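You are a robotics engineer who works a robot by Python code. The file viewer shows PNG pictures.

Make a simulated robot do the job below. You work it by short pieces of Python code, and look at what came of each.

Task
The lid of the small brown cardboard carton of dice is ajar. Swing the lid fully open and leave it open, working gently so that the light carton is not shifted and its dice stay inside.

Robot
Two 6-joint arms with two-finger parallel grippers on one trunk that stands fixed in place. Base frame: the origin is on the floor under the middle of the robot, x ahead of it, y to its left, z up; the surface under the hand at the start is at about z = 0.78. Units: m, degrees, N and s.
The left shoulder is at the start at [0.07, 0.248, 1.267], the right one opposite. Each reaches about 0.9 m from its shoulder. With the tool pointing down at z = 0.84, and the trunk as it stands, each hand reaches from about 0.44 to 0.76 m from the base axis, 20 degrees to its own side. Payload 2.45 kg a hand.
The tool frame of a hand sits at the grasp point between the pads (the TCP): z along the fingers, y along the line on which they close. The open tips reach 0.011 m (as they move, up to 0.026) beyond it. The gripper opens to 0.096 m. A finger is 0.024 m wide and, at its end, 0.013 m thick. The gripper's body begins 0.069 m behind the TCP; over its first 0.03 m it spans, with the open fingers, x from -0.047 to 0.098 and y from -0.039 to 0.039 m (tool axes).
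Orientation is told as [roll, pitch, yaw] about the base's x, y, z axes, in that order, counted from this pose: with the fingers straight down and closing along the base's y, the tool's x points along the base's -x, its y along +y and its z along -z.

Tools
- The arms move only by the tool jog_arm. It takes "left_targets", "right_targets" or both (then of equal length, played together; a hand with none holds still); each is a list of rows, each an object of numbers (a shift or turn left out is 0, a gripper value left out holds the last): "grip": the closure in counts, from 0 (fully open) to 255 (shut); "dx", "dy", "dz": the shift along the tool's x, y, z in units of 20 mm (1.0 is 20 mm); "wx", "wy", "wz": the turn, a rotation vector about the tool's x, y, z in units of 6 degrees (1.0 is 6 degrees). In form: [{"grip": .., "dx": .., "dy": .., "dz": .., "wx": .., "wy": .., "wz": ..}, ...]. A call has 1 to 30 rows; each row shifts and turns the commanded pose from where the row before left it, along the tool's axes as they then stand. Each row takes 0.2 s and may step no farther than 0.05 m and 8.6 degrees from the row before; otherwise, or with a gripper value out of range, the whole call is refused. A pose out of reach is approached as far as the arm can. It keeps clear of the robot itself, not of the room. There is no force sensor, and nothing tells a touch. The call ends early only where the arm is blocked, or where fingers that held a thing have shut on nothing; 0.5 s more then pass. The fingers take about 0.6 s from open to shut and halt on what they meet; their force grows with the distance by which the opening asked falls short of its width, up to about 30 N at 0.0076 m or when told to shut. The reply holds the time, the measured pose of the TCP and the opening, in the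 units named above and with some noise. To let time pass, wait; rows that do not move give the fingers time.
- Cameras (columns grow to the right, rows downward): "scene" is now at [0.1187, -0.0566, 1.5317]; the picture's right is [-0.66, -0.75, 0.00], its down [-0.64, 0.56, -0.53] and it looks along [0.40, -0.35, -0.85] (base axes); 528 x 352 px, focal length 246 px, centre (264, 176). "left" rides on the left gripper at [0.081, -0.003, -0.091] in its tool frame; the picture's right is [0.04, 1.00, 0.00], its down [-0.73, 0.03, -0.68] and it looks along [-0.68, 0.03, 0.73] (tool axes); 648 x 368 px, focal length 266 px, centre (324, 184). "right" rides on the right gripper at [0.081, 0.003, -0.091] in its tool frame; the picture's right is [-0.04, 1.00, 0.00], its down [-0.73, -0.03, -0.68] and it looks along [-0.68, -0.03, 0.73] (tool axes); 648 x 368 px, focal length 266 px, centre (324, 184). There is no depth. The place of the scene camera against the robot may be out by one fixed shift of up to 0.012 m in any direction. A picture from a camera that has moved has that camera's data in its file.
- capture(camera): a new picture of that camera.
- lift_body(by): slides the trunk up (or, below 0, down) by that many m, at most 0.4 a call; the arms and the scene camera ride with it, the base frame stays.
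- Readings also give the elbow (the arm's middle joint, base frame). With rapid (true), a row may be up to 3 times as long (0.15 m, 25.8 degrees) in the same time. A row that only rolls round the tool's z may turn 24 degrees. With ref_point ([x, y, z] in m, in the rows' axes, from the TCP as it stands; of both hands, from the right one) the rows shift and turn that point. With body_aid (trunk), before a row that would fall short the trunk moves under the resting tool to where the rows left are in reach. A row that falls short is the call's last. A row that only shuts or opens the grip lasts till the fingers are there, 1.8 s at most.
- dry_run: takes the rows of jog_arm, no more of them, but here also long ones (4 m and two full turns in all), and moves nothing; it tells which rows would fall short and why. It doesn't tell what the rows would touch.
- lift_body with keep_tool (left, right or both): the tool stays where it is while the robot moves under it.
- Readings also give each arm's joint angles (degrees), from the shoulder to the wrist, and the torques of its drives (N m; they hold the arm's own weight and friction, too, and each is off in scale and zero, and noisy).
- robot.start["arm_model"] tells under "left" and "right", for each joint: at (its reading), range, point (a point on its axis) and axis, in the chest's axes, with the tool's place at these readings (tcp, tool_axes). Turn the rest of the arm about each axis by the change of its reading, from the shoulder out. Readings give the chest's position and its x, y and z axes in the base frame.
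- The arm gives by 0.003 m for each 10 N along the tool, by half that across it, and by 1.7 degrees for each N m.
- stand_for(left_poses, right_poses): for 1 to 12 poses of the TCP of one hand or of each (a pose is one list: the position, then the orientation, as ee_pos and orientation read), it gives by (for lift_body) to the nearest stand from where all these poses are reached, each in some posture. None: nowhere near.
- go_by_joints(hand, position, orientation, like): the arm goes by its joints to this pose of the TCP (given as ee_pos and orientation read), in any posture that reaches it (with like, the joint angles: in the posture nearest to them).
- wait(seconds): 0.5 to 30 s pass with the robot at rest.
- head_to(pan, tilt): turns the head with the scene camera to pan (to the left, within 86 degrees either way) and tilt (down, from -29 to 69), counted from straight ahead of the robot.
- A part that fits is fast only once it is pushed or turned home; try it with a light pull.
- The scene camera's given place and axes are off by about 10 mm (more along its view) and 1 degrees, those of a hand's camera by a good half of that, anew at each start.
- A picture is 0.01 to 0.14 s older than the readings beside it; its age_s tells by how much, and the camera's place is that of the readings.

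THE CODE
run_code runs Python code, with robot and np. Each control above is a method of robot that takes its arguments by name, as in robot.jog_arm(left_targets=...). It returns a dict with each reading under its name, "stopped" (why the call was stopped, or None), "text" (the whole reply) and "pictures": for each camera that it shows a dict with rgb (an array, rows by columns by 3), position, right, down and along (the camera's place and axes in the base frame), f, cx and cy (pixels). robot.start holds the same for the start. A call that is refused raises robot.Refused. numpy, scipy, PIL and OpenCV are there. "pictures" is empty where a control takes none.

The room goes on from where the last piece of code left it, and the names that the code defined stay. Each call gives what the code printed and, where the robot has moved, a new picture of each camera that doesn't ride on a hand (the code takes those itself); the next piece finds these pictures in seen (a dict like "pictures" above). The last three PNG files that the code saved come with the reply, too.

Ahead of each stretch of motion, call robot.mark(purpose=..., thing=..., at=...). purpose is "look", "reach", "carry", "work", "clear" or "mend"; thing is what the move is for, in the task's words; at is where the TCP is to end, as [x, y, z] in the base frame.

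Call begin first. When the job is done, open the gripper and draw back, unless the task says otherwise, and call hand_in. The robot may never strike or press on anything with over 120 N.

Request:
begin()

```text
The code runs in /workdir/runs/start0.
time: 0.0
left_ee_pos: [0.6802, 0.2467, 1.0727]
left_orientation: [0.1, 0.0, 0.0]
left_grip_width: 0.0961
left_joint angles: [121.9, 0.0, 0.0, 67.9, 0.0, -53.8, 0.0]
left_joint torques: [22.83, -1.38, 1.39, -7.0, 0.0, -0.02, 0.16]
left_elbow: [0.4066, 0.248, 1.4404]
right_ee_pos: [0.3896, -0.4191, 1.1338]
right_orientation: [0.0, 0.1, 0.1]
right_grip_width: 0.0962
right_joint angles: [170.3, 53.3, 0.0, 127.3, -65.2, -60.6, 34.0]
right_joint torques: [8.66, -12.37, -1.44, -3.22, -0.1, -0.05, -0.11]
right_elbow: [0.1384, -0.5542, 1.4825]
trunk travel left (down, up): [-0.752, 0.088]
chest position: [0.0053, -0.0004, 1.2685]
chest axes: [[1.0, -0.0002, -0.0037], [0.0002, 1.0, 0.0012], [0.0037, -0.0012, 1.0]]
head pan, tilt: [-41.0, 57.9]
at 0 s; pictures: scene
```

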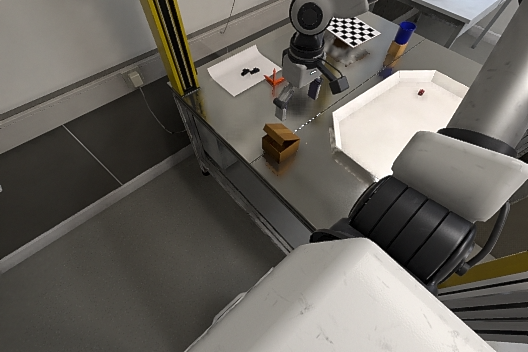

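```python
from PIL import Image
import cv2
print(robot.start.keys())
print(robot.start['arm_model'])
def save(p,name,scale=2,crop=None):
    im=Image.fromarray(p['rgb'])
    if crop: im=im.crop(crop)
    im=im.resize((int(im.width*scale),int(im.height*scale)),Image.BICUBIC)
    im.save(name)
P={}
for c in ['scene','left','right']:
    r=robot.capture(camera=c)
    P[c]=r['pictures'][c]
    print(c,{k:v for k,v in P[c].items() if k!='rgb'})
save(P['scene'],'s.png',10,(240,100,330,190))
save(P['left'],'l.png',2)
save(P['right'],'r.png',2)
```

```text
dict_keys(['stopped', 'text', 'time', 'left_ee_pos', 'left_orientation', 'left_grip_width', 'left_joint angles', 'left_joint torques', 'left_elbow', 'right_ee_pos', 'right_orientation', 'right_grip_width', 'right_joint angles', 'right_joint torques', 'right_elbow', 'trunk travel left (down, up)', 'chest position', 'chest axes', 'head pan, tilt', 'pictures', 'arm_model'])
{'left': {'at': [121.87, 0.05, 0.0, 67.93, -0.01, -53.77, -0.04], 'range': [[-66.0, 170.0], [-23.0, 147.0], [0.0, 0.0], [2.0, 144.0], [-164.0, 164.0], [-115.0, 115.0], [-172.0, 172.0]], 'point': [[0.0653, 0.1775, 0.0003], [0.0653, 0.2498, 0.0002], [0.1609, 0.25, 0.0601], [0.4002, 0.2503, 0.1735], [0.4991, 0.2503, 0.1403], [0.6706, 0.2502, 0.0163], [0.671, 0.2502, -0.0387]], 'axis': [[0.0, -1.0, 0.0012], [-0.5311, 0.001, 0.8473], [0.0, 0.0, 0.0], [-0.0007, 1.0, -0.0017], [-0.8105, 0.0004, 0.5857], [0.0006, -1.0, 0.0015], [-0.0066, 0.0015, 1.0]], 'slides': [False, False, False, False, False, False, False], 'tcp': [0.672, 0.2499, -0.1903], 'tool_axes': [[-1.0, 0.0001, -0.0066], [0.0001, 1.0, -0.0015], [0.0066, -0.0015, -1.0]]}, 'right': {'at': [170.35, 53.33, 0.0, 127.31, -65.24, -60.58, 33.96], 'range': [[-66.0, 170.0], [-23.0, 147.0], [0.0, 0.0], [2.0, 144.0],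 [-164.0, 164.0], [-115.0, 115.0], [-172.0, 172.0]], 'point': [[0.0653, -0.1744, 0.0007], [0.0653, -0.2467, 0.0008], [0.0764, -0.337, 0.0673], [0.1327, -0.5478, 0.2175], [0.2259, -0.5192, 0.1803], [0.3793, -0.4165, 0.077], [0.3796, -0.4166, 0.022]], 'axis': [[0.0, -1.0, 0.0012], [0.9865, -0.0002, -0.164], [0.0, 0.0, 0.0], [0.1316, 0.5981, 0.7905], [0.7252, 0.4856, -0.4881], [0.5586, -0.8294, 0.0049], [0.0056, -0.0021, -1.0]], 'slides': [False, False, False, False, False, False, False], 'tcp': [0.3805, -0.4169, -0.1296], 'tool_axes': [[-1.0, -0.0001, -0.0056], [-0.0001, 1.0, -0.0021], [0.0056, -0.0021, -1.0]]}}
scene {'position': array([ 0.1187, -0.0566,  1.5317]), 'right': array([-0.6563, -0.7545,  0.0015]), 'down': array([-0.6413,  0.5568, -0.5279]), 'along': array([ 0.3975, -0.3475, -0.8493]), 'f': 246.3, 'cx': 264.0, 'cy': 176.0, 'age_s': 0.038}
left {'position': array([0.5994, 0.2443, 1.162 ]), 'right': array([-0.0383,  0.9993,  0.0017]), 'down': array([0.7337, 0.0269, 0.6789]), 'along': array([ 0.6784,  0.0272, -0.7341]), 'f': 266.0, 'cx': 324.0, 'cy': 184.0, 'age_s': 0.026}
right {'position': array([ 0.3075, -0.4174,  1.2247]), 'right': array([0.0423, 0.9991, 0.0025]), 'down': array([ 0.7355, -0.0328,  0.6768]), 'along': array([ 0.6762, -0.0268, -0.7363]), 'f': 266.0, 'cx': 324.0, 'cy': 184.0, 'age_s': 0.029}
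at 0 s; pictures: s.png, l.png, r.png
```

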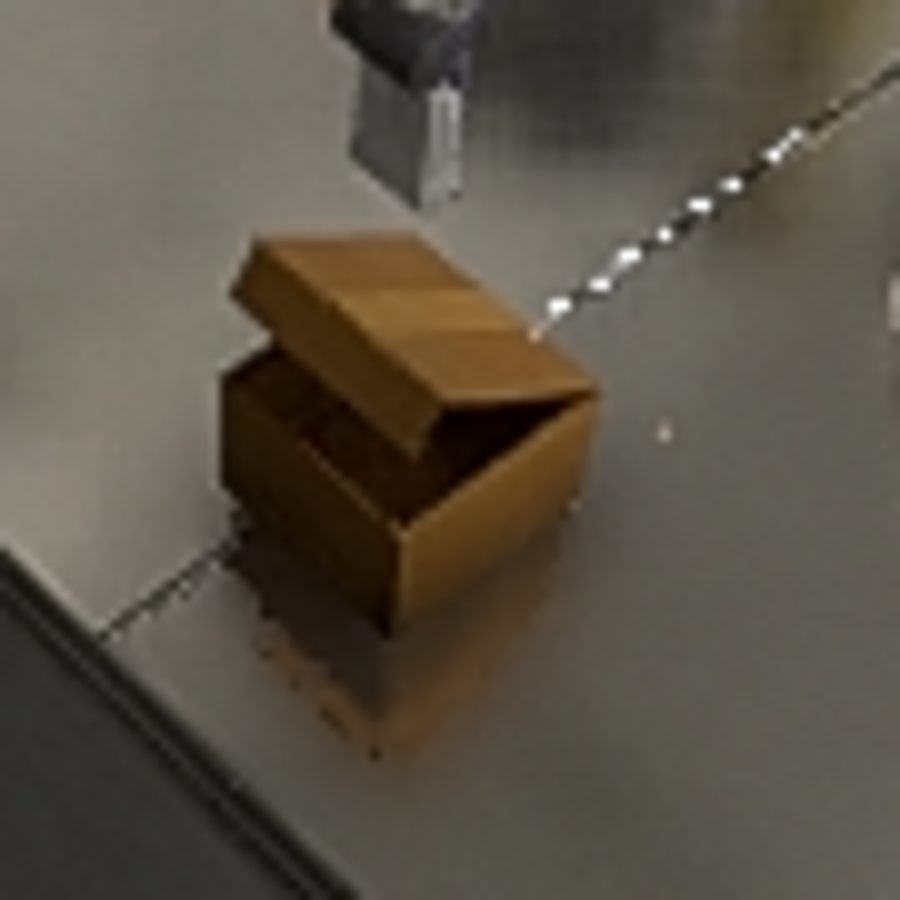

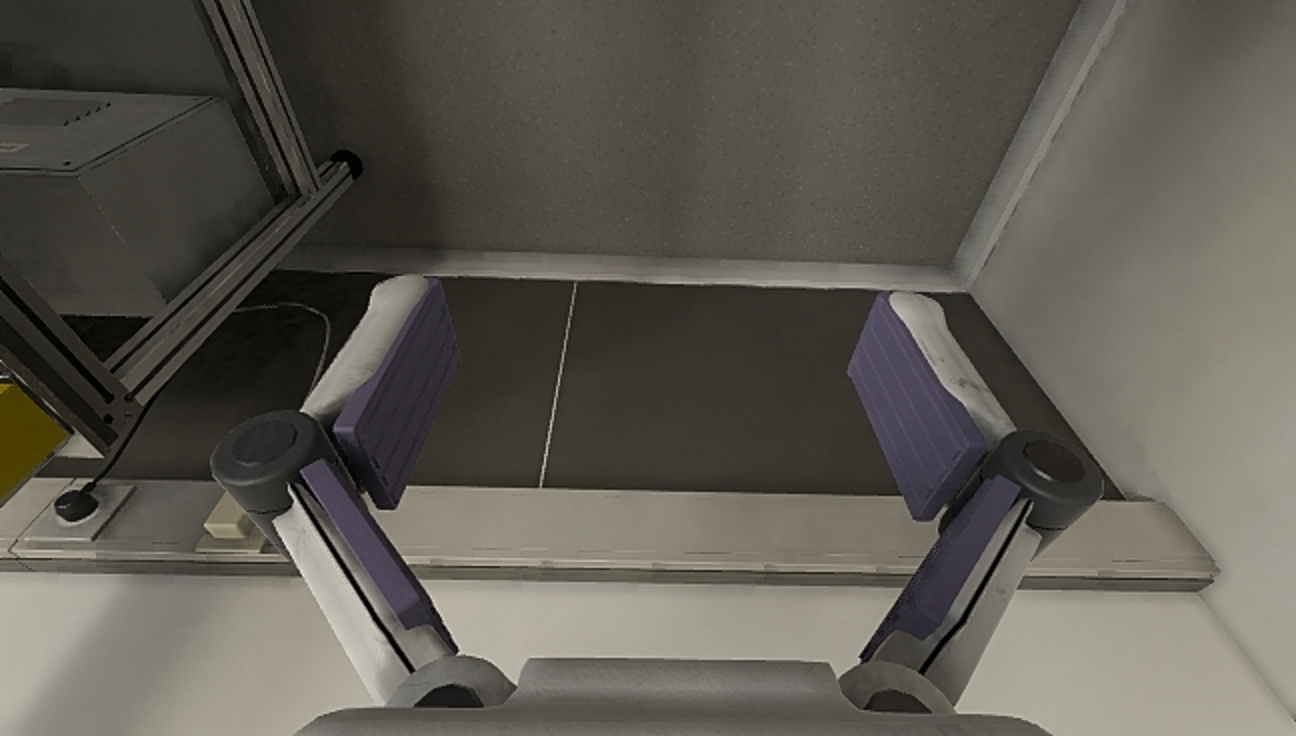

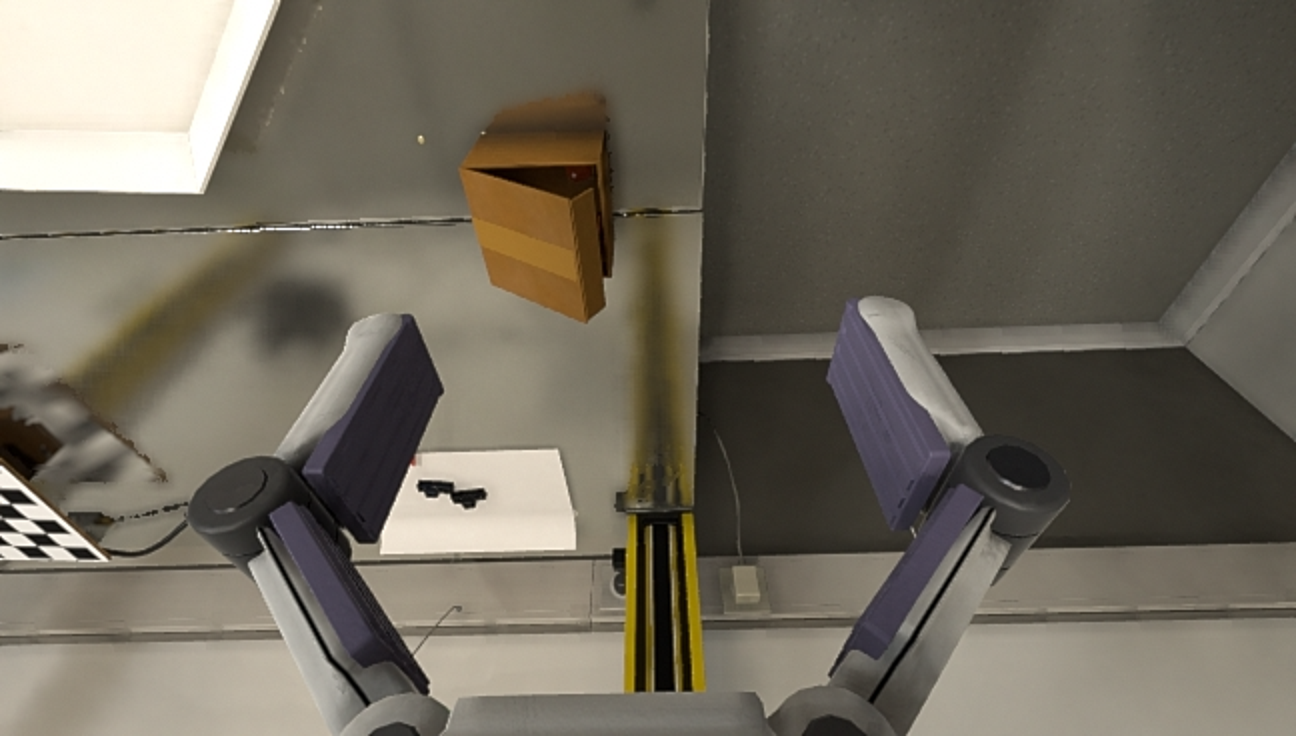

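```python
def avg(c,n=8):
    ps=[robot.capture(camera=c)['pictures'][c] for _ in range(n)]
    p=dict(ps[0]); p['rgb']=np.mean([q['rgb'].astype(float) for q in ps],0).round().astype(np.uint8)
    for k in ['position','right','down','along']: p[k]=np.mean([q[k] for q in ps],0)
    return p
S0=avg('scene'); R0=avg('right')
def saveg(p,name,scale,crop,g=0.7):
    im=(255*(p['rgb']/255.)**g).astype(np.uint8)
    im=Image.fromarray(im).crop(crop)
    im.resize((int(im.width*scale),int(im.height*scale)),Image.BICUBIC).save(name)
saveg(S0,'s.png',16,(252,115,312,175))
saveg(R0,'r.png',8,(210,40,330,170))
```

```text
at 0 s; pictures: s.png, r.png
```

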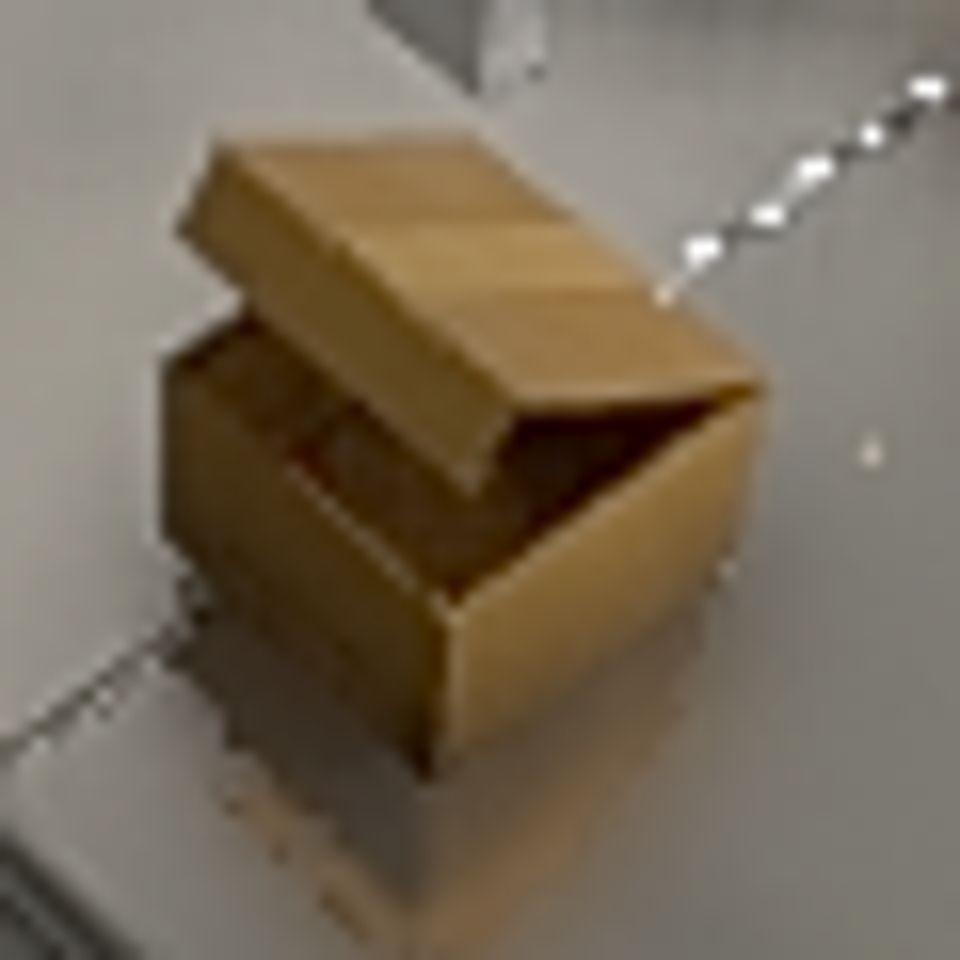

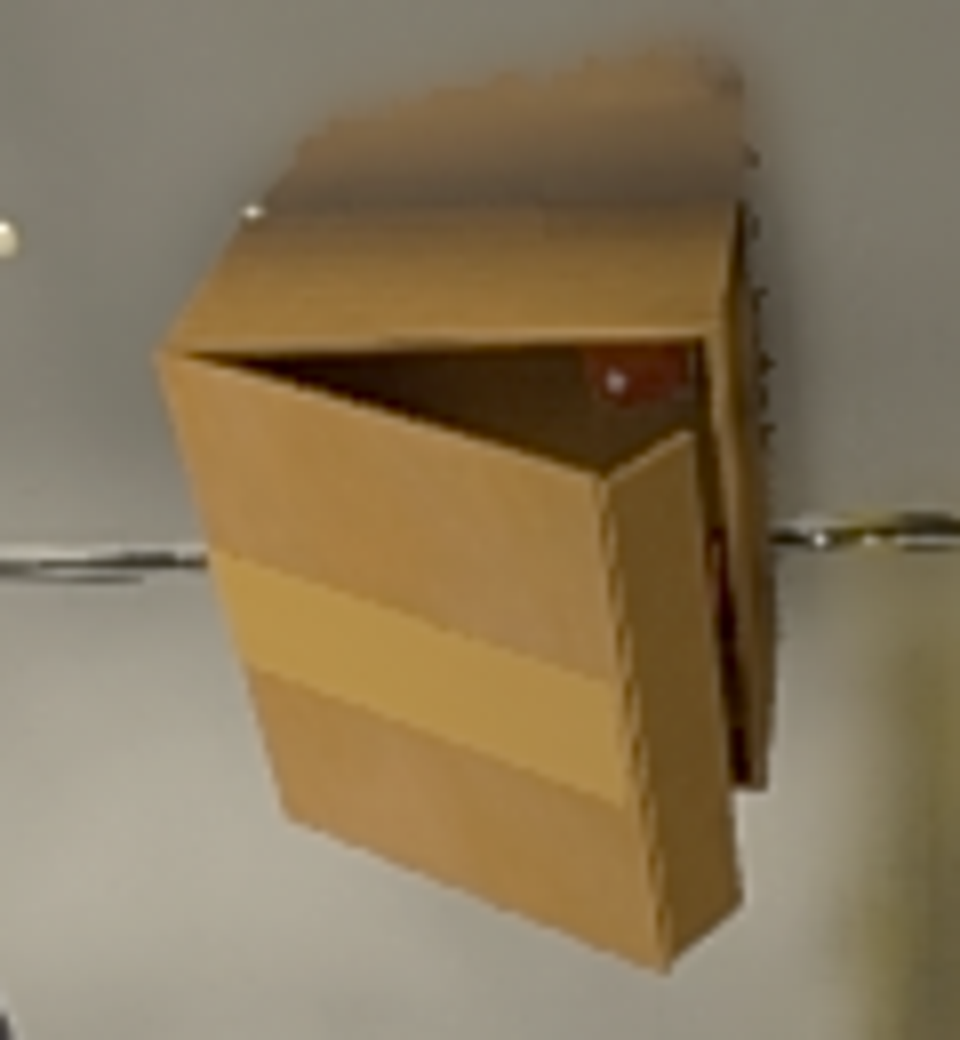

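```python
from scipy.optimize import least_squares
from scipy.spatial.transform import Rotation as Rot
np.set_printoptions(precision=4,suppress=True,linewidth=150)
def ray(p,uv):
    d=p['along']+p['right']*(uv[0]-p['cx'])/p['f']+p['down']*(uv[1]-p['cy'])/p['f']
    return d/np.linalg.norm(d)
def proj(p,X):
    d=np.asarray(X)-p['position']; z=d@p['along']
    return np.stack([p['cx']+p['f']*(d@p['right'])/z,p['cy']+p['f']*(d@p['down'])/z],-1)
def tri(obs):
    A=np.zeros((3,3));b=np.zeros(3)
    for p,uv in obs:
        d=ray(p,uv);M=np.eye(3)-np.outer(d,d);A+=M;b+=M@p['position']
    X=np.linalg.solve(A,b)
    return X,[np.round(proj(p,X)-uv,2) for p,uv in obs]
so={'hn':(770,385),'hf':(472,133),'ln':(515,402),'lf':(218,143),'tn':(476,495),'tf':(177,234),'fn':(452,612),'ff':(160,362),'bfn':(432,778),'bhn':(728,565),'bff':(160,530)}
ro={'hn':(158,351),'hf':(287,816),'ln':(600,482),'lf':(665,974),'tn':(692,432),'tf':(744,903),'fn':(716,328),'ff':(768,790),'bfn':(742,200),'bhn':(248,215)}
so={k:np.array([252+v[0]/16,115+v[1]/16]) for k,v in so.items()}
ro={k:np.array([210+v[0]/8,40+v[1]/8]) for k,v in ro.items()}
for k in ro:
    print(k,*tri([(S0,so[k]),(R0,ro[k])]))
```

```text
hn [ 0.4817 -0.5701  0.8051] [array([2.68, 1.51]), array([3.97, 7.02])]
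hf [ 0.6068 -0.585   0.7796] [array([1.22, 1.75]), array([0.54, 4.36])]
ln [ 0.4825 -0.477   0.869 ] [array([2.16, 1.94]), array([2.03, 7.1 ])]
lf [ 0.5947 -0.4829  0.8591] [array([0.6 , 1.21]), array([-0.13,  2.79])]
tn [ 0.4786 -0.4616  0.855 ] [array([1.85, 1.63]), array([1.64, 5.99])]
tf [ 0.5878 -0.4654  0.8456] [array([0.83, 1.44]), array([0.01, 3.45])]
fn [ 0.4769 -0.4585  0.8162] [array([2.31, 1.77]), array([2.22, 6.86])]
ff [ 0.5881 -0.4617  0.8022] [array([1.09, 1.57]), array([0.27, 3.88])]
bfn [ 0.4739 -0.4555  0.7567] [array([2.52, 1.67]), array([2.53, 6.86])]
bhn [ 0.4764 -0.5623  0.7474] [array([2.96, 1.42]), array([4.33, 7.18])]
at 0 s; pictures: none, as the robot has not moved
```

```python
saveg(S0,'s.png',3,(0,0,528,352),0.8)
saveg(R0,'r.png',2.5,(0,0,648,368),0.8)
```

```text
at 0 s; pictures: s.png, r.png
```

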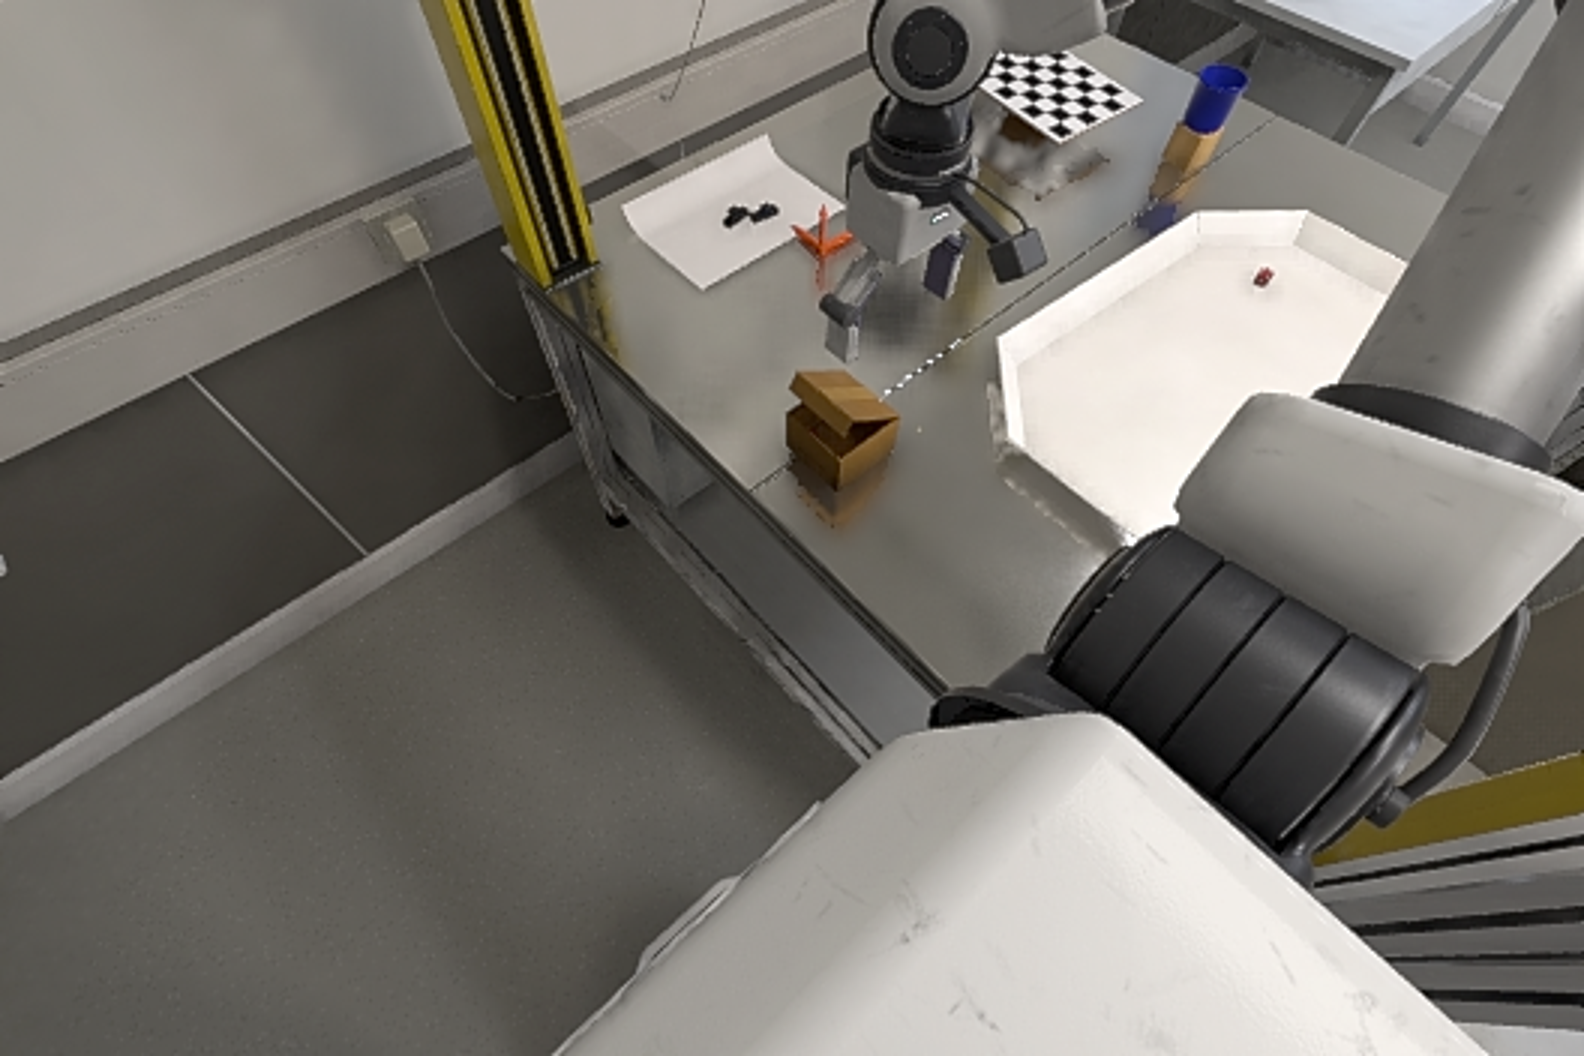

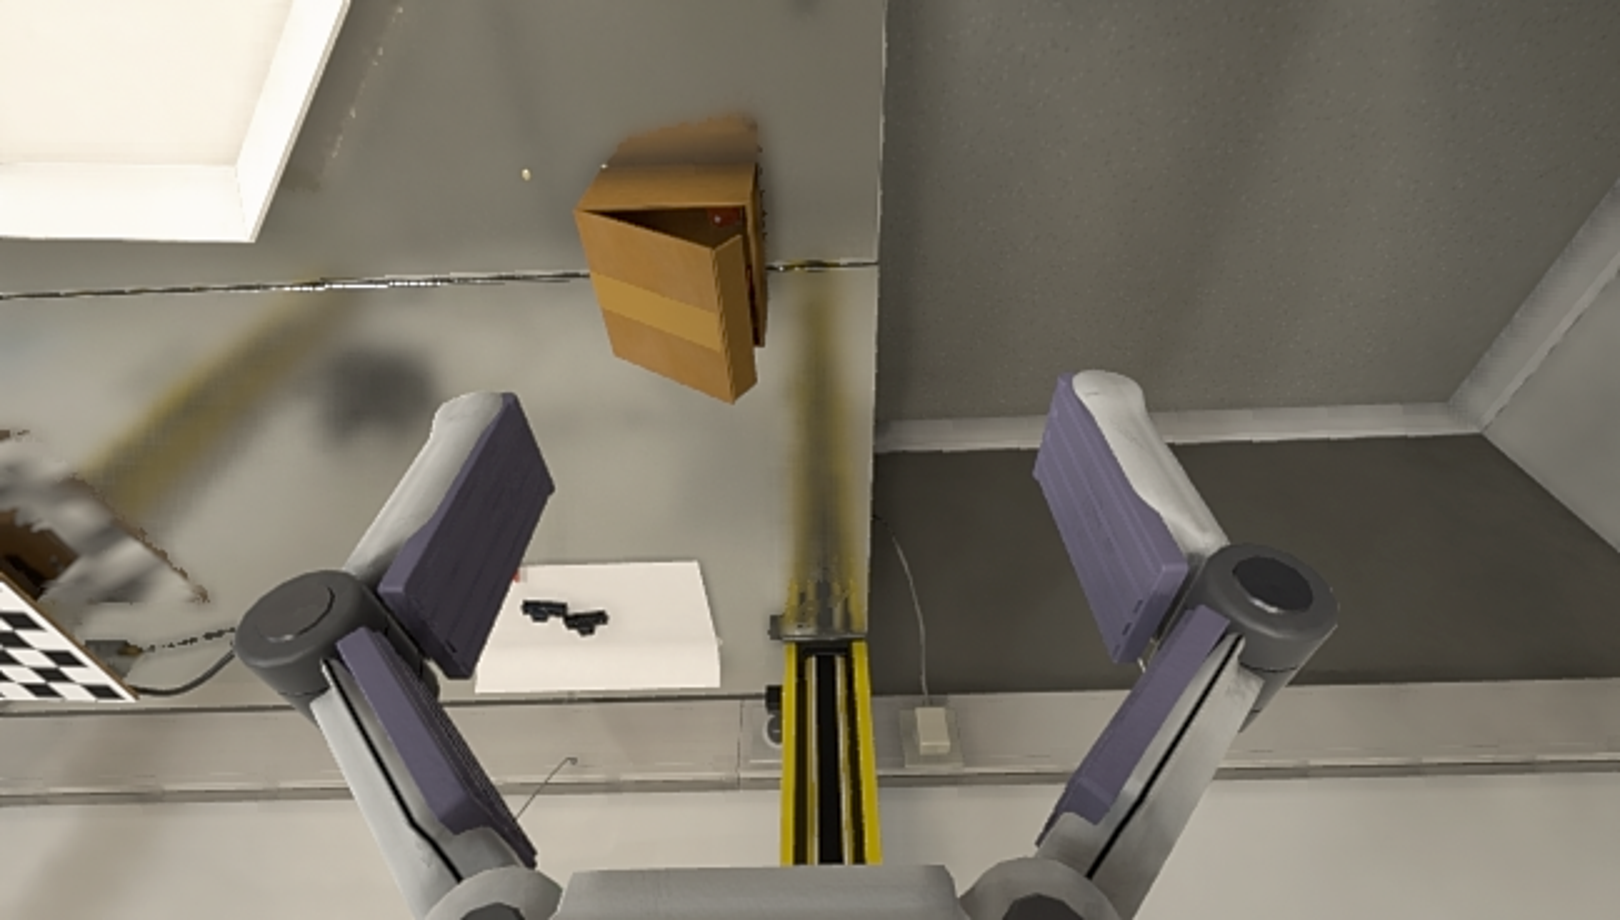

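```python
def boxpts(b):
    x,y,z0,yaw,W,D,H,a,L,F,fa=b[:11]
    # origin: hinge middle; u along hinge (+x), v toward the front(+y)
    u=np.array([np.cos(yaw),np.sin(yaw),0]);v=np.array([-np.sin(yaw),np.cos(yaw),0]);w=np.array([0,0,1.])
    h=np.array([x,y,z0+H]); l=np.cos(a)*v+np.sin(a)*w; t=np.cos(a-fa)*v+np.sin(a-fa)*w
    o={}
    for s,n in((-1,'n'),(1,'f')):
        hh=h+s*W/2*u
        o['h'+n]=hh;o['l'+n]=hh+L*l;o['t'+n]=hh+L*l+F*t;o['f'+n]=hh+D*v;o['bf'+n]=hh+D*v-H*w;o['bh'+n]=hh-H*w
    return o
def pert(p,e):
    q=dict(p);B=np.stack([p['right'],p['down'],p['along']],1)
    B2=B@Rot.from_rotvec(e[3:6]).as_matrix()
    q['position']=p['position']+B@e[:3];q['right'],q['down'],q['along']=B2.T
    return q
ex=[((919,429),(526,174),1),((752,490),(878,263),1),((998,336),(254,241),0),((703,289),(697,561),1),((622,207),(719,686),0),((767,135),(476,692),0),((665,99),(573,761),0)]
ex=[(np.array(a)/3,np.array(b)/2.5,c) for a,b,c in ex]
X0=np.array([tri([(S0,a),(R0,b)])[0] for a,b,c in ex]);print(X0)
b0=np.array([0.53,-0.56,0.78,0,0.11,0.1,0.055,0.5,0.1,0.02,1.4])
def res(x):
    b=x[:11];s=pert(S0,x[11:17]);r=pert(R0,x[17:23]);X=x[23:].reshape(-1,3)
    o=boxpts(b);out=[]
    for k in so: out+=list((proj(s,o[k])-so[k])/0.5)
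    for k in ro: out+=list((proj(r,o[k])-ro[k])/0.5)
    for (a,bb,c),XX in zip(ex,X):
        out+=list((proj(s,XX)-a)/0.6)+list((proj(r,XX)-bb)/0.6)
        if c: out.append((XX[2]-b[2])/0.002)
    out+=list(x[11:14]/0.01)+list(x[14:17]/0.017)+list(x[17:20]/0.005)+list(x[20:23]/0.01)
    out.append((b[2]-0.78)/0.008)
    return np.array(out)
f=least_squares(res,np.r_[b0,np.zeros(12),X0.ravel()],x_scale=0.01)
sd=np.sqrt(np.diag(np.linalg.inv(f.jac.T@f.jac)))
print(f.cost,f.x[:11],sd[:11],f.x[11:17],f.x[17:23],sep='\n');print(np.round(f.fun,1))
for k,v in boxpts(f.x).items():print(k,v)
print(f.x[23:].reshape(-1,3))
B0=f.x[:11].copy();fit0=f.x.copy()
```

```text
[[ 0.4762 -0.6128  0.7544]
 [ 0.5495 -0.3732  0.7542]
 [ 0.4344 -0.6622  0.9327]
 [ 0.9407 -0.5814  0.7132]
 [ 1.1531 -0.5772  0.7576]
 [ 1.2056 -0.9446  0.7251]
 [ 1.4181 -0.8574  0.7378]]
11.45360989763856
[ 0.5027 -0.5547  0.7823 -0.0048  0.096   0.0993  0.0666  0.6098  0.1027  0.0236  1.5983]
[0.0067 0.0066 0.0068 0.0094 0.0016 0.0016 0.0017 0.0101 0.0019 0.0011 0.0456]
[ 0.0085 -0.003  -0.0068 -0.0058  0.0156  0.0044]
[ 0.0015 -0.0007  0.0031 -0.0017  0.     -0.001 ]
[-0.  -0.5  0.7  1.3  1.2 -0.1 -0.2 -0.3 -0.5 -0.2 -0.8 -0.2 -0.  -0.1  0.2 -1.   0.   0.7  0.5 -0.5  0.   0.7  0.5  0.2  0.2 -1.6 -0.4  0.3  0.9
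 -0.5 -0.3 -1.4  0.   1.   0.9  0.7 -0.7  1.1 -0.2 -0.3 -0.5  0.7 -0.1  0.3 -0.1  0.1  0.1 -0.5  0.2 -0.2 -0.1  0.2 -0.6  0.  -0.2 -0.1 -0.1  0.3
 -0.1  0.1  0.   0.  -0.   0.  -0.  -0.   0.  -0.   0.   0.2 -0.3  0.2 -0.1  0.8 -0.3 -0.7 -0.3  0.9  0.3  0.3 -0.1  0.6 -0.2  0.  -0.1  0.3]
hn [ 0.4547 -0.5545  0.8489]
ln [ 0.4551 -0.4704  0.9077]
tn [ 0.4551 -0.4574  0.888 ]
fn [ 0.4552 -0.4552  0.8489]
bfn [ 0.4552 -0.4552  0.7823]
bhn [ 0.4547 -0.5545  0.7823]
hf [ 0.5507 -0.555   0.8489]
lf [ 0.5511 -0.4708  0.9077]
tf [ 0.5512 -0.4579  0.888 ]
ff [ 0.5512 -0.4557  0.8489]
bff [ 0.5512 -0.4557  0.7823]
bhf [ 0.5507 -0.555   0.7823]
[[ 0.4563 -0.6043  0.7824]
 [ 0.5269 -0.3764  0.7827]
 [ 0.4592 -0.7351  0.8624]
 [ 0.853  -0.5562  0.7824]
 [ 1.0528 -0.5567  0.8144]
 [ 1.0548 -0.8569  0.814 ]
 [ 1.2659 -0.7977  0.8093]]
at 0 s; pictures: none, as the robot has not moved
```

```python
RZ=np.diag([-1.,1,-1])
def Rof(o): return Rot.from_euler('xyz',o,degrees=True).as_matrix()@RZ
def state(n=6):
    rs=[robot.capture(camera='right') for _ in range(n)]
    if 'right_ee_pos' not in rs[0]: print(rs[0].keys())
    return np.mean([r['right_ee_pos'] for r in rs],0),Rof(np.mean([r['right_orientation'] for r in rs],0))
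def rows_for(p,R,poses,grips=None):
    rows=[]
    for i,(q,Q) in enumerate(poses):
        d=R.T@(q-p)/0.02; w=np.degrees(Rot.from_matrix(R.T@Q).as_rotvec())/6
        r=dict(zip(['dx','dy','dz','wx','wy','wz'],map(float,np.r_[d,w])))
        if grips is not None: r['grip']=float(grips[i])
        rows.append(r);p,R=q,Q
    return rows
AM=robot.start['arm_model']['right']
def fk(q,cp=np.array(robot.start['chest position']),ca=np.array(robot.start['chest axes']).T):
    R=np.eye(3);t=np.zeros(3);pts=[]
    for i in range(7):
        pt=np.array(AM['point'][i]);pts.append(cp+ca@(R@pt+t))
        ax=np.array(AM['axis'][i])
        if np.linalg.norm(ax)<.5: continue
        Ri=Rot.from_rotvec(ax/np.linalg.norm(ax)*np.radians(q[i]-AM['at'][i])).as_matrix()
        t=t+R@(pt-Ri@pt);R=R@Ri
    return cp+ca@(R@np.array(AM['tcp'])+t),ca@R@np.array(AM['tool_axes']).T,np.array(pts)
def ik(p,R,q0):
    def r(q):
        a,b,_=fk(q);return np.r_[(a-p)*5,Rot.from_matrix(b.T@R).as_rotvec(),q[2]]
    return least_squares(r,q0).x
def e2(d): return np.array([0,np.cos(np.radians(d)),np.sin(np.radians(d))])
def pose_at(b,a,phi,ins=0.014,off=0.013):
    bb=b.copy();bb[7]=np.radians(a);o=boxpts(bb);T=(o['tn']+o['tf'])/2
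    return T-e2(phi+90)*off+e2(phi)*(0.026-ins),Rof([phi-90,0,0])
p0,R0t=state();print(p0)
q=np.array(robot.start['right_joint angles'])
pl=[pose_at(B0,35,45,-0.03,0.019),pose_at(B0,35,45,0.014,0.019)]+[pose_at(B0,a,45+(a-35)*0.6) for a in range(45,190,15)]
for p,R in pl:
    q=ik(p,R,q);print(p,np.round(q),fk(q)[2][3])
print(robot.dry_run(right_targets=rows_for(p0,R0t,pl))['text'])
```

```text
dict_keys(['stopped', 'text', 'taken', 'pictures'])
Traceback (most recent call last):
  File "code6", line 34, in <module>
    p0,R0t=state();print(p0)
           ~~~~~^^
  File "code6", line 7, in state
    return np.mean([r['right_ee_pos'] for r in rs],0),Rof(np.mean([r['right_orientation'] for r in rs],0))
                    ~^^^^^^^^^^^^^^^^
KeyError: 'right_ee_pos'
at 0 s; pictures: none, as the robot has not moved
```

```python
p0=np.array(robot.start['right_ee_pos']);R0t=Rof(robot.start['right_orientation'])
q=np.array(robot.start['right_joint angles'])
pl=[pose_at(B0,35,45,-0.03,0.019),pose_at(B0,35,45,0.014,0.019)]+[pose_at(B0,a,45+(a-35)*0.6) for a in range(45,190,15)]
for p,R in pl:
    q=ik(p,R,q);print(p,np.round(q),fk(q)[2][3])
print(robot.dry_run(right_targets=rows_for(p0,R0t,pl))['text'])
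Sc=pert(S0,fit0[11:17])
for uv in [(998,336),(1005,440),(1130,535),(1195,212)]:
    d=ray(Sc,np.array(uv)/3);print(Sc['position']+d*(0.862-Sc['position'][2])/d[2])
```

```text
[ 0.5032 -0.4046  0.9143] [110.   2.   0. 103. -85. -46.  80.] [ 0.4348 -0.2597  1.3656]
[ 0.5032 -0.4357  0.8832] [105.   7.   0.  99. -91. -46.  81.] [ 0.439  -0.2916  1.3354]
[ 0.5031 -0.4483  0.9056] [111.  12.  -0. 102. -92. -42.  77.] [ 0.4255 -0.3254  1.369 ]
[ 0.503  -0.4661  0.9294] [117.  20.  -0. 104. -89. -37.  66.] [ 0.3979 -0.378   1.4025]
[ 0.5029 -0.4891  0.9479] [123.  30.   0. 102. -81. -35.  49.] [ 0.3618 -0.4333  1.4193]
[ 0.5028 -0.516   0.96  ] [127.  39.  -0.  98. -68. -35.  28.] [ 0.3249 -0.4813  1.4192]
[ 0.5027 -0.5448  0.9649] [128.  46.  -0.  91. -51. -37.   5.] [ 0.2969 -0.5156  1.406 ]
[ 0.5026 -0.5737  0.9624] [126.  50.  -0.  81. -33. -43. -17.] [ 0.2851 -0.5348  1.3843]
[ 0.5024 -0.6008  0.9527] [118.  51.   0.  68. -14. -53. -36.] [ 0.2911 -0.5411  1.3531]
[ 0.5023 -0.6243  0.9366] [105.  51.  -0.  51.   4. -67. -50.] [ 0.3087 -0.5376  1.3018]
[ 0.5023 -0.6428  0.9153] [ 74.  48.   0.  10.  33. -96. -54.] [ 0.3062 -0.5245  1.1704]
[ 0.5022 -0.6551  0.8901] [ 70.  49.  -0.  10.  41. -96. -56.] [ 0.2926 -0.5298  1.1549]
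right hand would fall short: row 12 (row 12: the arm is stretched; short by 0.026 m and 8.0 degrees; no clear posture reaches the last pose from here; it does with the tool turned by [-21.0, -16.0, -14.0] degrees about the base axes; with body_aid the robot looks for a place from which the rows are in reach)
[ 0.4585 -0.7368  0.862 ]
[ 0.3431 -0.6117  0.862 ]
[ 0.1705 -0.6126  0.862 ]
[ 0.4332 -1.1551  0.862 ]
at 0 s; pictures: scene
```

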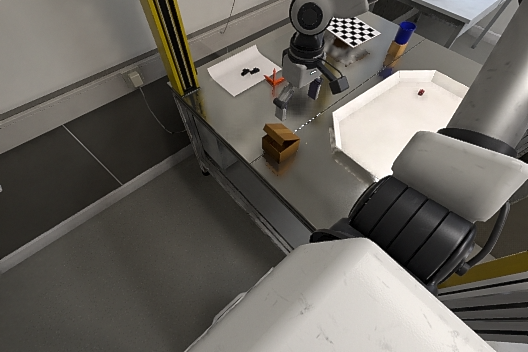

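```python
def lerp(p,R,q,Q,n):
    rv=Rot.from_matrix(R.T@Q).as_rotvec();out=[]
    for i in range(1,n+1):
        t=i/n;s=t*t*(3-2*t)
        out.append((p+(q-p)*s,R@Rot.from_rotvec(rv*s).as_matrix()))
    return out
cmd=[p0,R0t];LOG=[]
def go(poses,grips=None):
    r=robot.jog_arm(right_targets=rows_for(cmd[0],cmd[1],poses,grips))
    cmd[0],cmd[1]=poses[-1];LOG.append(r)
    print('stopped',r['stopped'],'aim',cmd[0],Rot.from_matrix(cmd[1]@RZ).as_euler('xyz',degrees=True))
    for k in ['time','right_ee_pos','right_orientation','right_grip_width','right_joint angles','chest position']:print(k,r[k])
    return r
tp,tR=pose_at(B0,35,45,-0.03,0.019)
robot.mark(purpose='reach',thing='lid of the carton of dice',at=[float(v) for v in pose_at(B0,35,45,0.014,0.019)[0]])
ps=lerp(p0,R0t,tp,tR,12)
r=go(ps,[255]*12)
R1=avg('right');S1=avg('scene')
saveg(R1,'r.png',2.5,(0,0,648,368),0.8)
saveg(S1,'s.png',8,(200,80,320,190))
```

```text
stopped None aim [ 0.5032 -0.4046  0.9143] [-45.   0.   0.]
time 3.0
right_ee_pos [0.5019, -0.4048, 0.9148]
right_orientation [-45.1, -0.1, -0.4]
right_grip_width 0.0002
right_joint angles [110.5, 1.9, 0.0, 104.2, -85.7, -45.8, 81.8]
chest position [0.0059, -0.0009, 1.2679]
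at 3 s; pictures: scene, r.png, s.png
```

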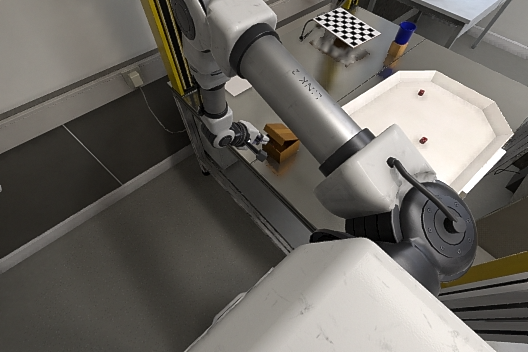

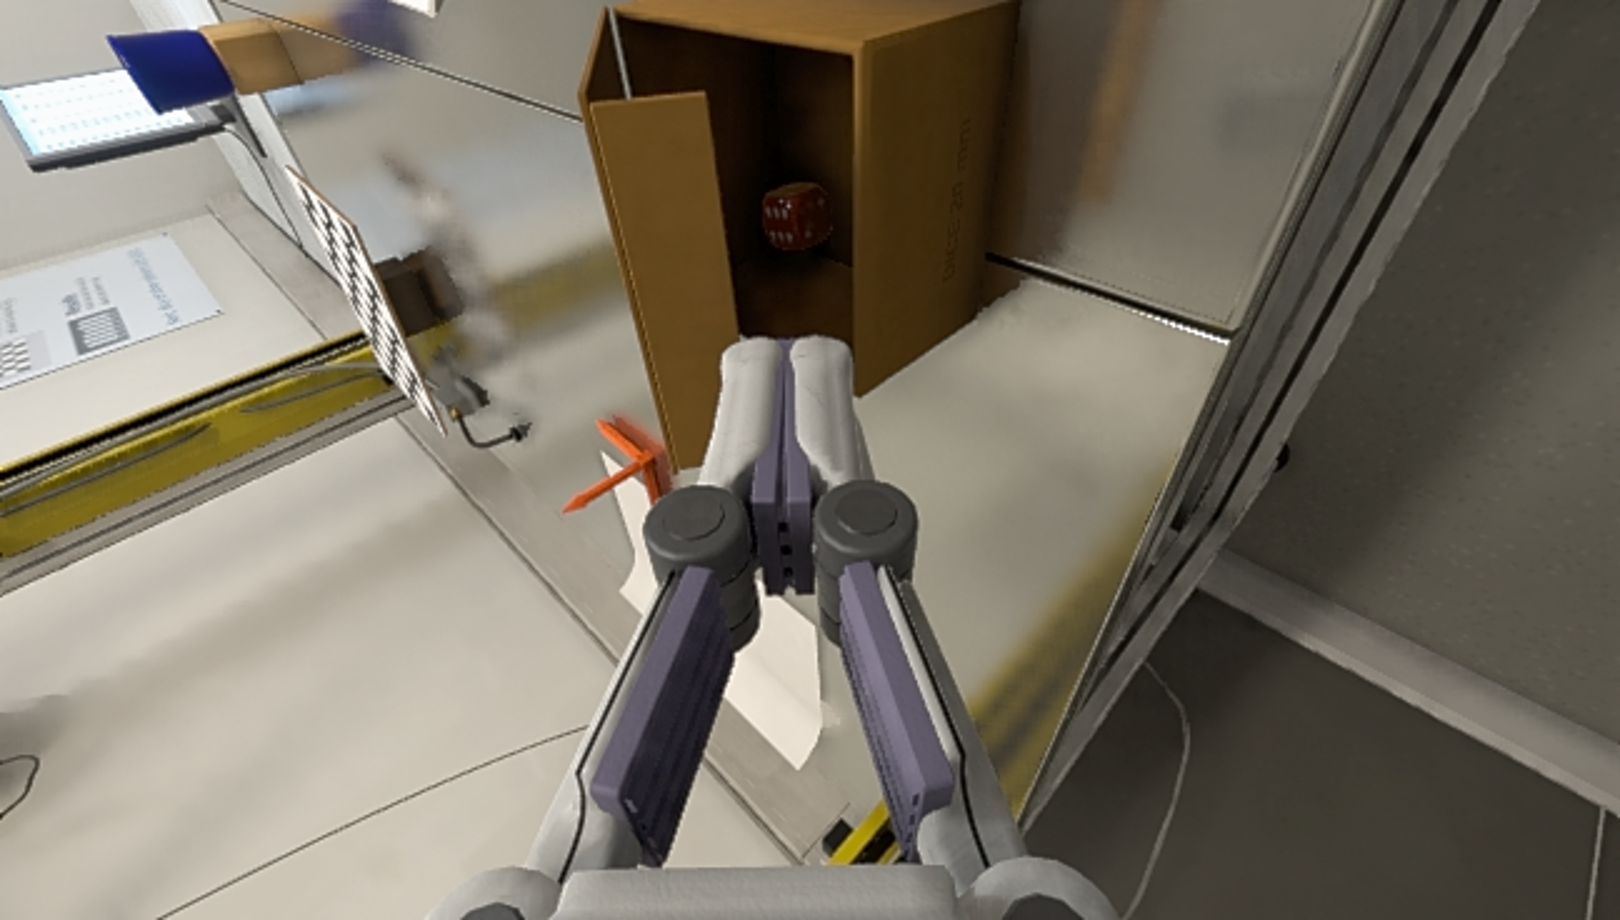

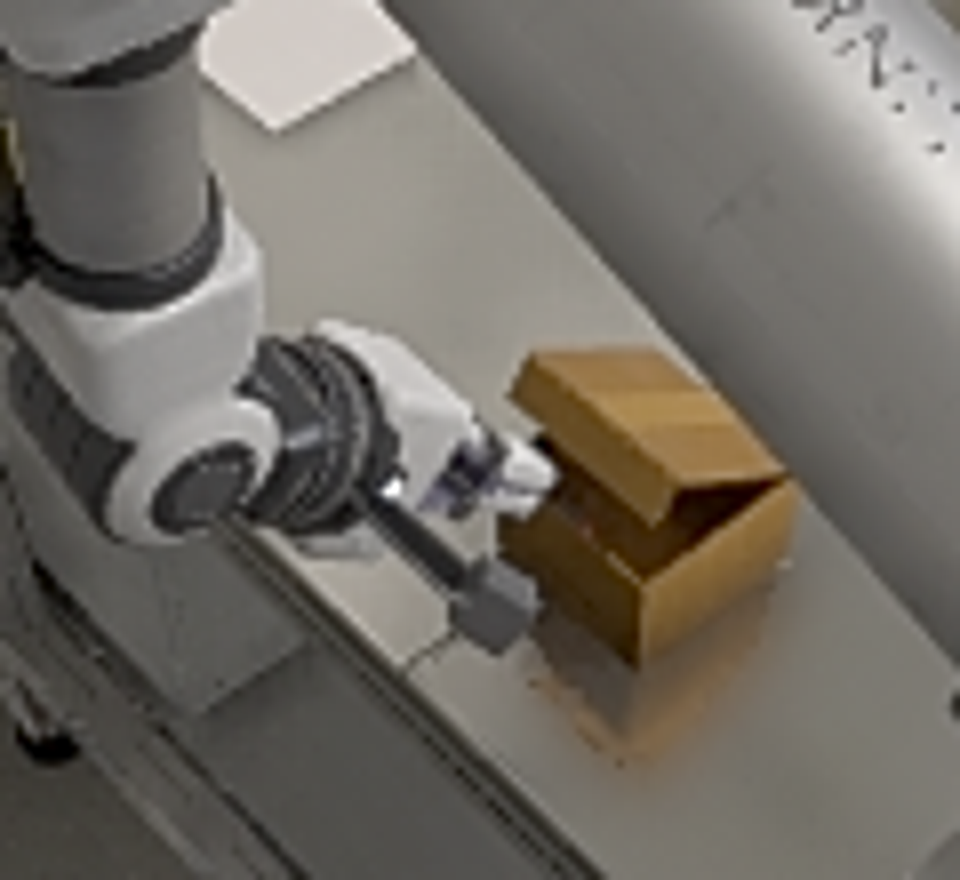

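```python
r1={'ln':(581,98),'tn':(706,91),'fn':(864,43),'ff':(858,397),'lf':(671,473),'hn':(612,8),'bff':(978,316)}
r1={k:np.array(v)/2.5 for k,v in r1.items()}
e1={1:(1230,336),3:(798,769)}
def res2(x):
    o=boxpts(x);r=pert(R1,x[17:23]);X=x[23:].reshape(-1,3)
    out=list(res(x))
    for k in r1: out+=list((proj(r,o[k])-r1[k])/1.0)
    return np.array(out)
f=least_squares(res2,fit0,x_scale=0.01)
sd=np.sqrt(np.diag(np.linalg.inv(f.jac.T@f.jac)))
print(f.cost,f.x[:11],sd[:11],f.x[11:17],f.x[17:23],sep='\n');print(np.round(f.fun[-14:],1))
for k,v in boxpts(f.x).items():print(k,v)
B1=f.x[:11].copy();fit1=f.x.copy()
print(proj(pert(R1,f.x[17:23]),f.x[23:].reshape(-1,3))*2.5)
E=[('hn','hf'),('hn','ln'),('hf','lf'),('ln','lf'),('ln','tn'),('lf','tf'),('tn','tf'),('hn','fn'),('hf','ff'),('fn','ff'),('fn','bfn'),('ff','bff'),('bfn','bff'),('hn','bhn'),('bhn','bfn')]
def overlay(p,e,b,name,sc=2.5,tool=None):
    im=cv2.resize((255*(p['rgb']/255.)**0.75).astype(np.uint8),None,fx=sc,fy=sc,interpolation=cv2.INTER_CUBIC)
    c=pert(p,e);o=boxpts(b)
    for a,bb in E:
        cv2.line(im,tuple(int(v) for v in proj(c,o[a])*sc),tuple(int(v) for v in proj(c,o[bb])*sc),(0,255,0),1)
    if tool:
        for z in (0,0.026):
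            for y in(-0.013,0,0.013):
                cv2.circle(im,tuple(int(v) for v in proj(c,tool[0]+tool[1]@np.array([0.012,y,z]))*sc),3,(255,0,0),-1)
    Image.fromarray(im).save(name)
overlay(R1,fit1[17:23],B1,'r.png',2.5,(np.array(r['right_ee_pos']),Rof(r['right_orientation'])))
```

```text
17.920443139775212
[ 0.5024 -0.5494  0.7806 -0.0006  0.0957  0.0994  0.066   0.6249  0.1035  0.0233  1.5888]
[0.0047 0.002  0.0023 0.0061 0.0008 0.0009 0.0011 0.0058 0.0012 0.0006 0.0353]
[ 0.0077 -0.0032 -0.0082 -0.0107  0.0125  0.0029]
[ 0.0048 -0.0013  0.0035  0.0006  0.0053 -0.0014]
[-0.1  0.3  0.3 -1.6 -1.   1.5  0.   0.3  1.1  0.1 -0.2 -0.6  0.3 -0.1]
hn [ 0.4545 -0.5493  0.8466]
ln [ 0.4546 -0.4654  0.9071]
tn [ 0.4546 -0.4521  0.888 ]
fn [ 0.4546 -0.4499  0.8466]
bfn [ 0.4546 -0.4499  0.7806]
bhn [ 0.4545 -0.5493  0.7806]
hf [ 0.5502 -0.5494  0.8466]
lf [ 0.5503 -0.4655  0.9071]
tf [ 0.5503 -0.4522  0.888 ]
ff [ 0.5503 -0.45    0.8466]
bff [ 0.5503 -0.45    0.7806]
bhf [ 0.5502 -0.5494  0.7806]
[[ 687.2406  -26.8437]
 [1232.2501  336.0705]
 [ 370.6275   -8.204 ]
 [ 814.9697  624.9732]
 [ 798.8558  768.3379]
 [ 621.0469  589.144 ]
 [ 685.5086  706.4222]]
at 3 s; pictures: r.png
```

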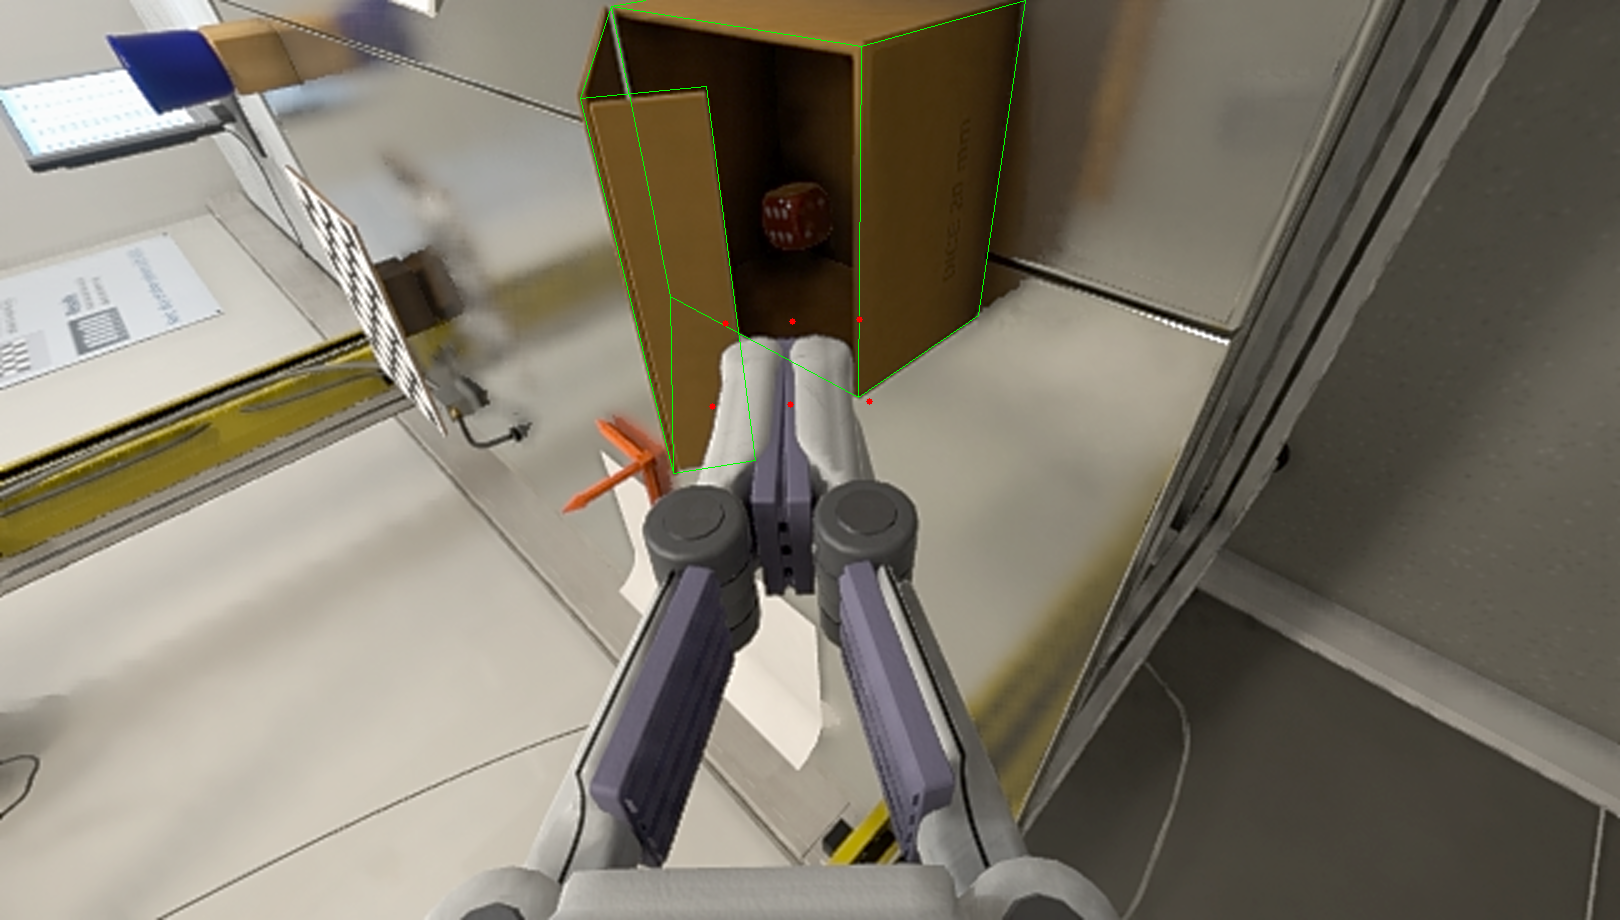

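```python
a0=np.degrees(B1[7])
phi=lambda a:45+(a-a0)*0.6
tp,tR=pose_at(B1,a0,45,0.015,0.019)
ps=lerp(cmd[0],cmd[1],tp,tR,6)
robot.mark(purpose='reach',thing='lid of the carton of dice',at=[float(v) for v in tp])
r=go(ps)
R2=avg('right',3)
overlay(R2,fit1[17:23],B1,'r2.png',2)
ps=[pose_at(B1,a,phi(a),0.015,0.013) for a in (a0-1,37,39.5,42,45,48,51,54,56)]
robot.mark(purpose='work',thing='lid of the carton of dice',at=[float(v) for v in ps[-1][0]])
r=go(ps)
R3=avg('right',3)
def at(b,a):
    b=b.copy();b[7]=np.radians(a);return b
overlay(R3,fit1[17:23],at(B1,56),'r3.png',2)
```

```text
stopped None aim [ 0.5024 -0.4309  0.8823] [-45.   0.   0.]
time 5.1
right_ee_pos [0.4996, -0.4313, 0.8821]
right_orientation [-44.9, -0.1, -0.3]
right_grip_width 0.0002
right_joint angles [105.7, 6.1, 0.0, 101.0, -91.4, -46.3, 83.9]
chest position [0.0061, -0.0011, 1.2679]
stopped None aim [ 0.5024 -0.4555  0.9212] [-32.8821   0.       0.    ]
time 7.3
right_ee_pos [0.5014, -0.4558, 0.9212]
right_orientation [-32.9, 0.0, -0.2]
right_grip_width 0.0002
right_joint angles [116.0, 17.0, 0.0, 105.6, -91.9, -38.9, 72.8]
chest position [0.0053, -0.0004, 1.2671]
at 7 s; pictures: scene, r2.png, r3.png
```

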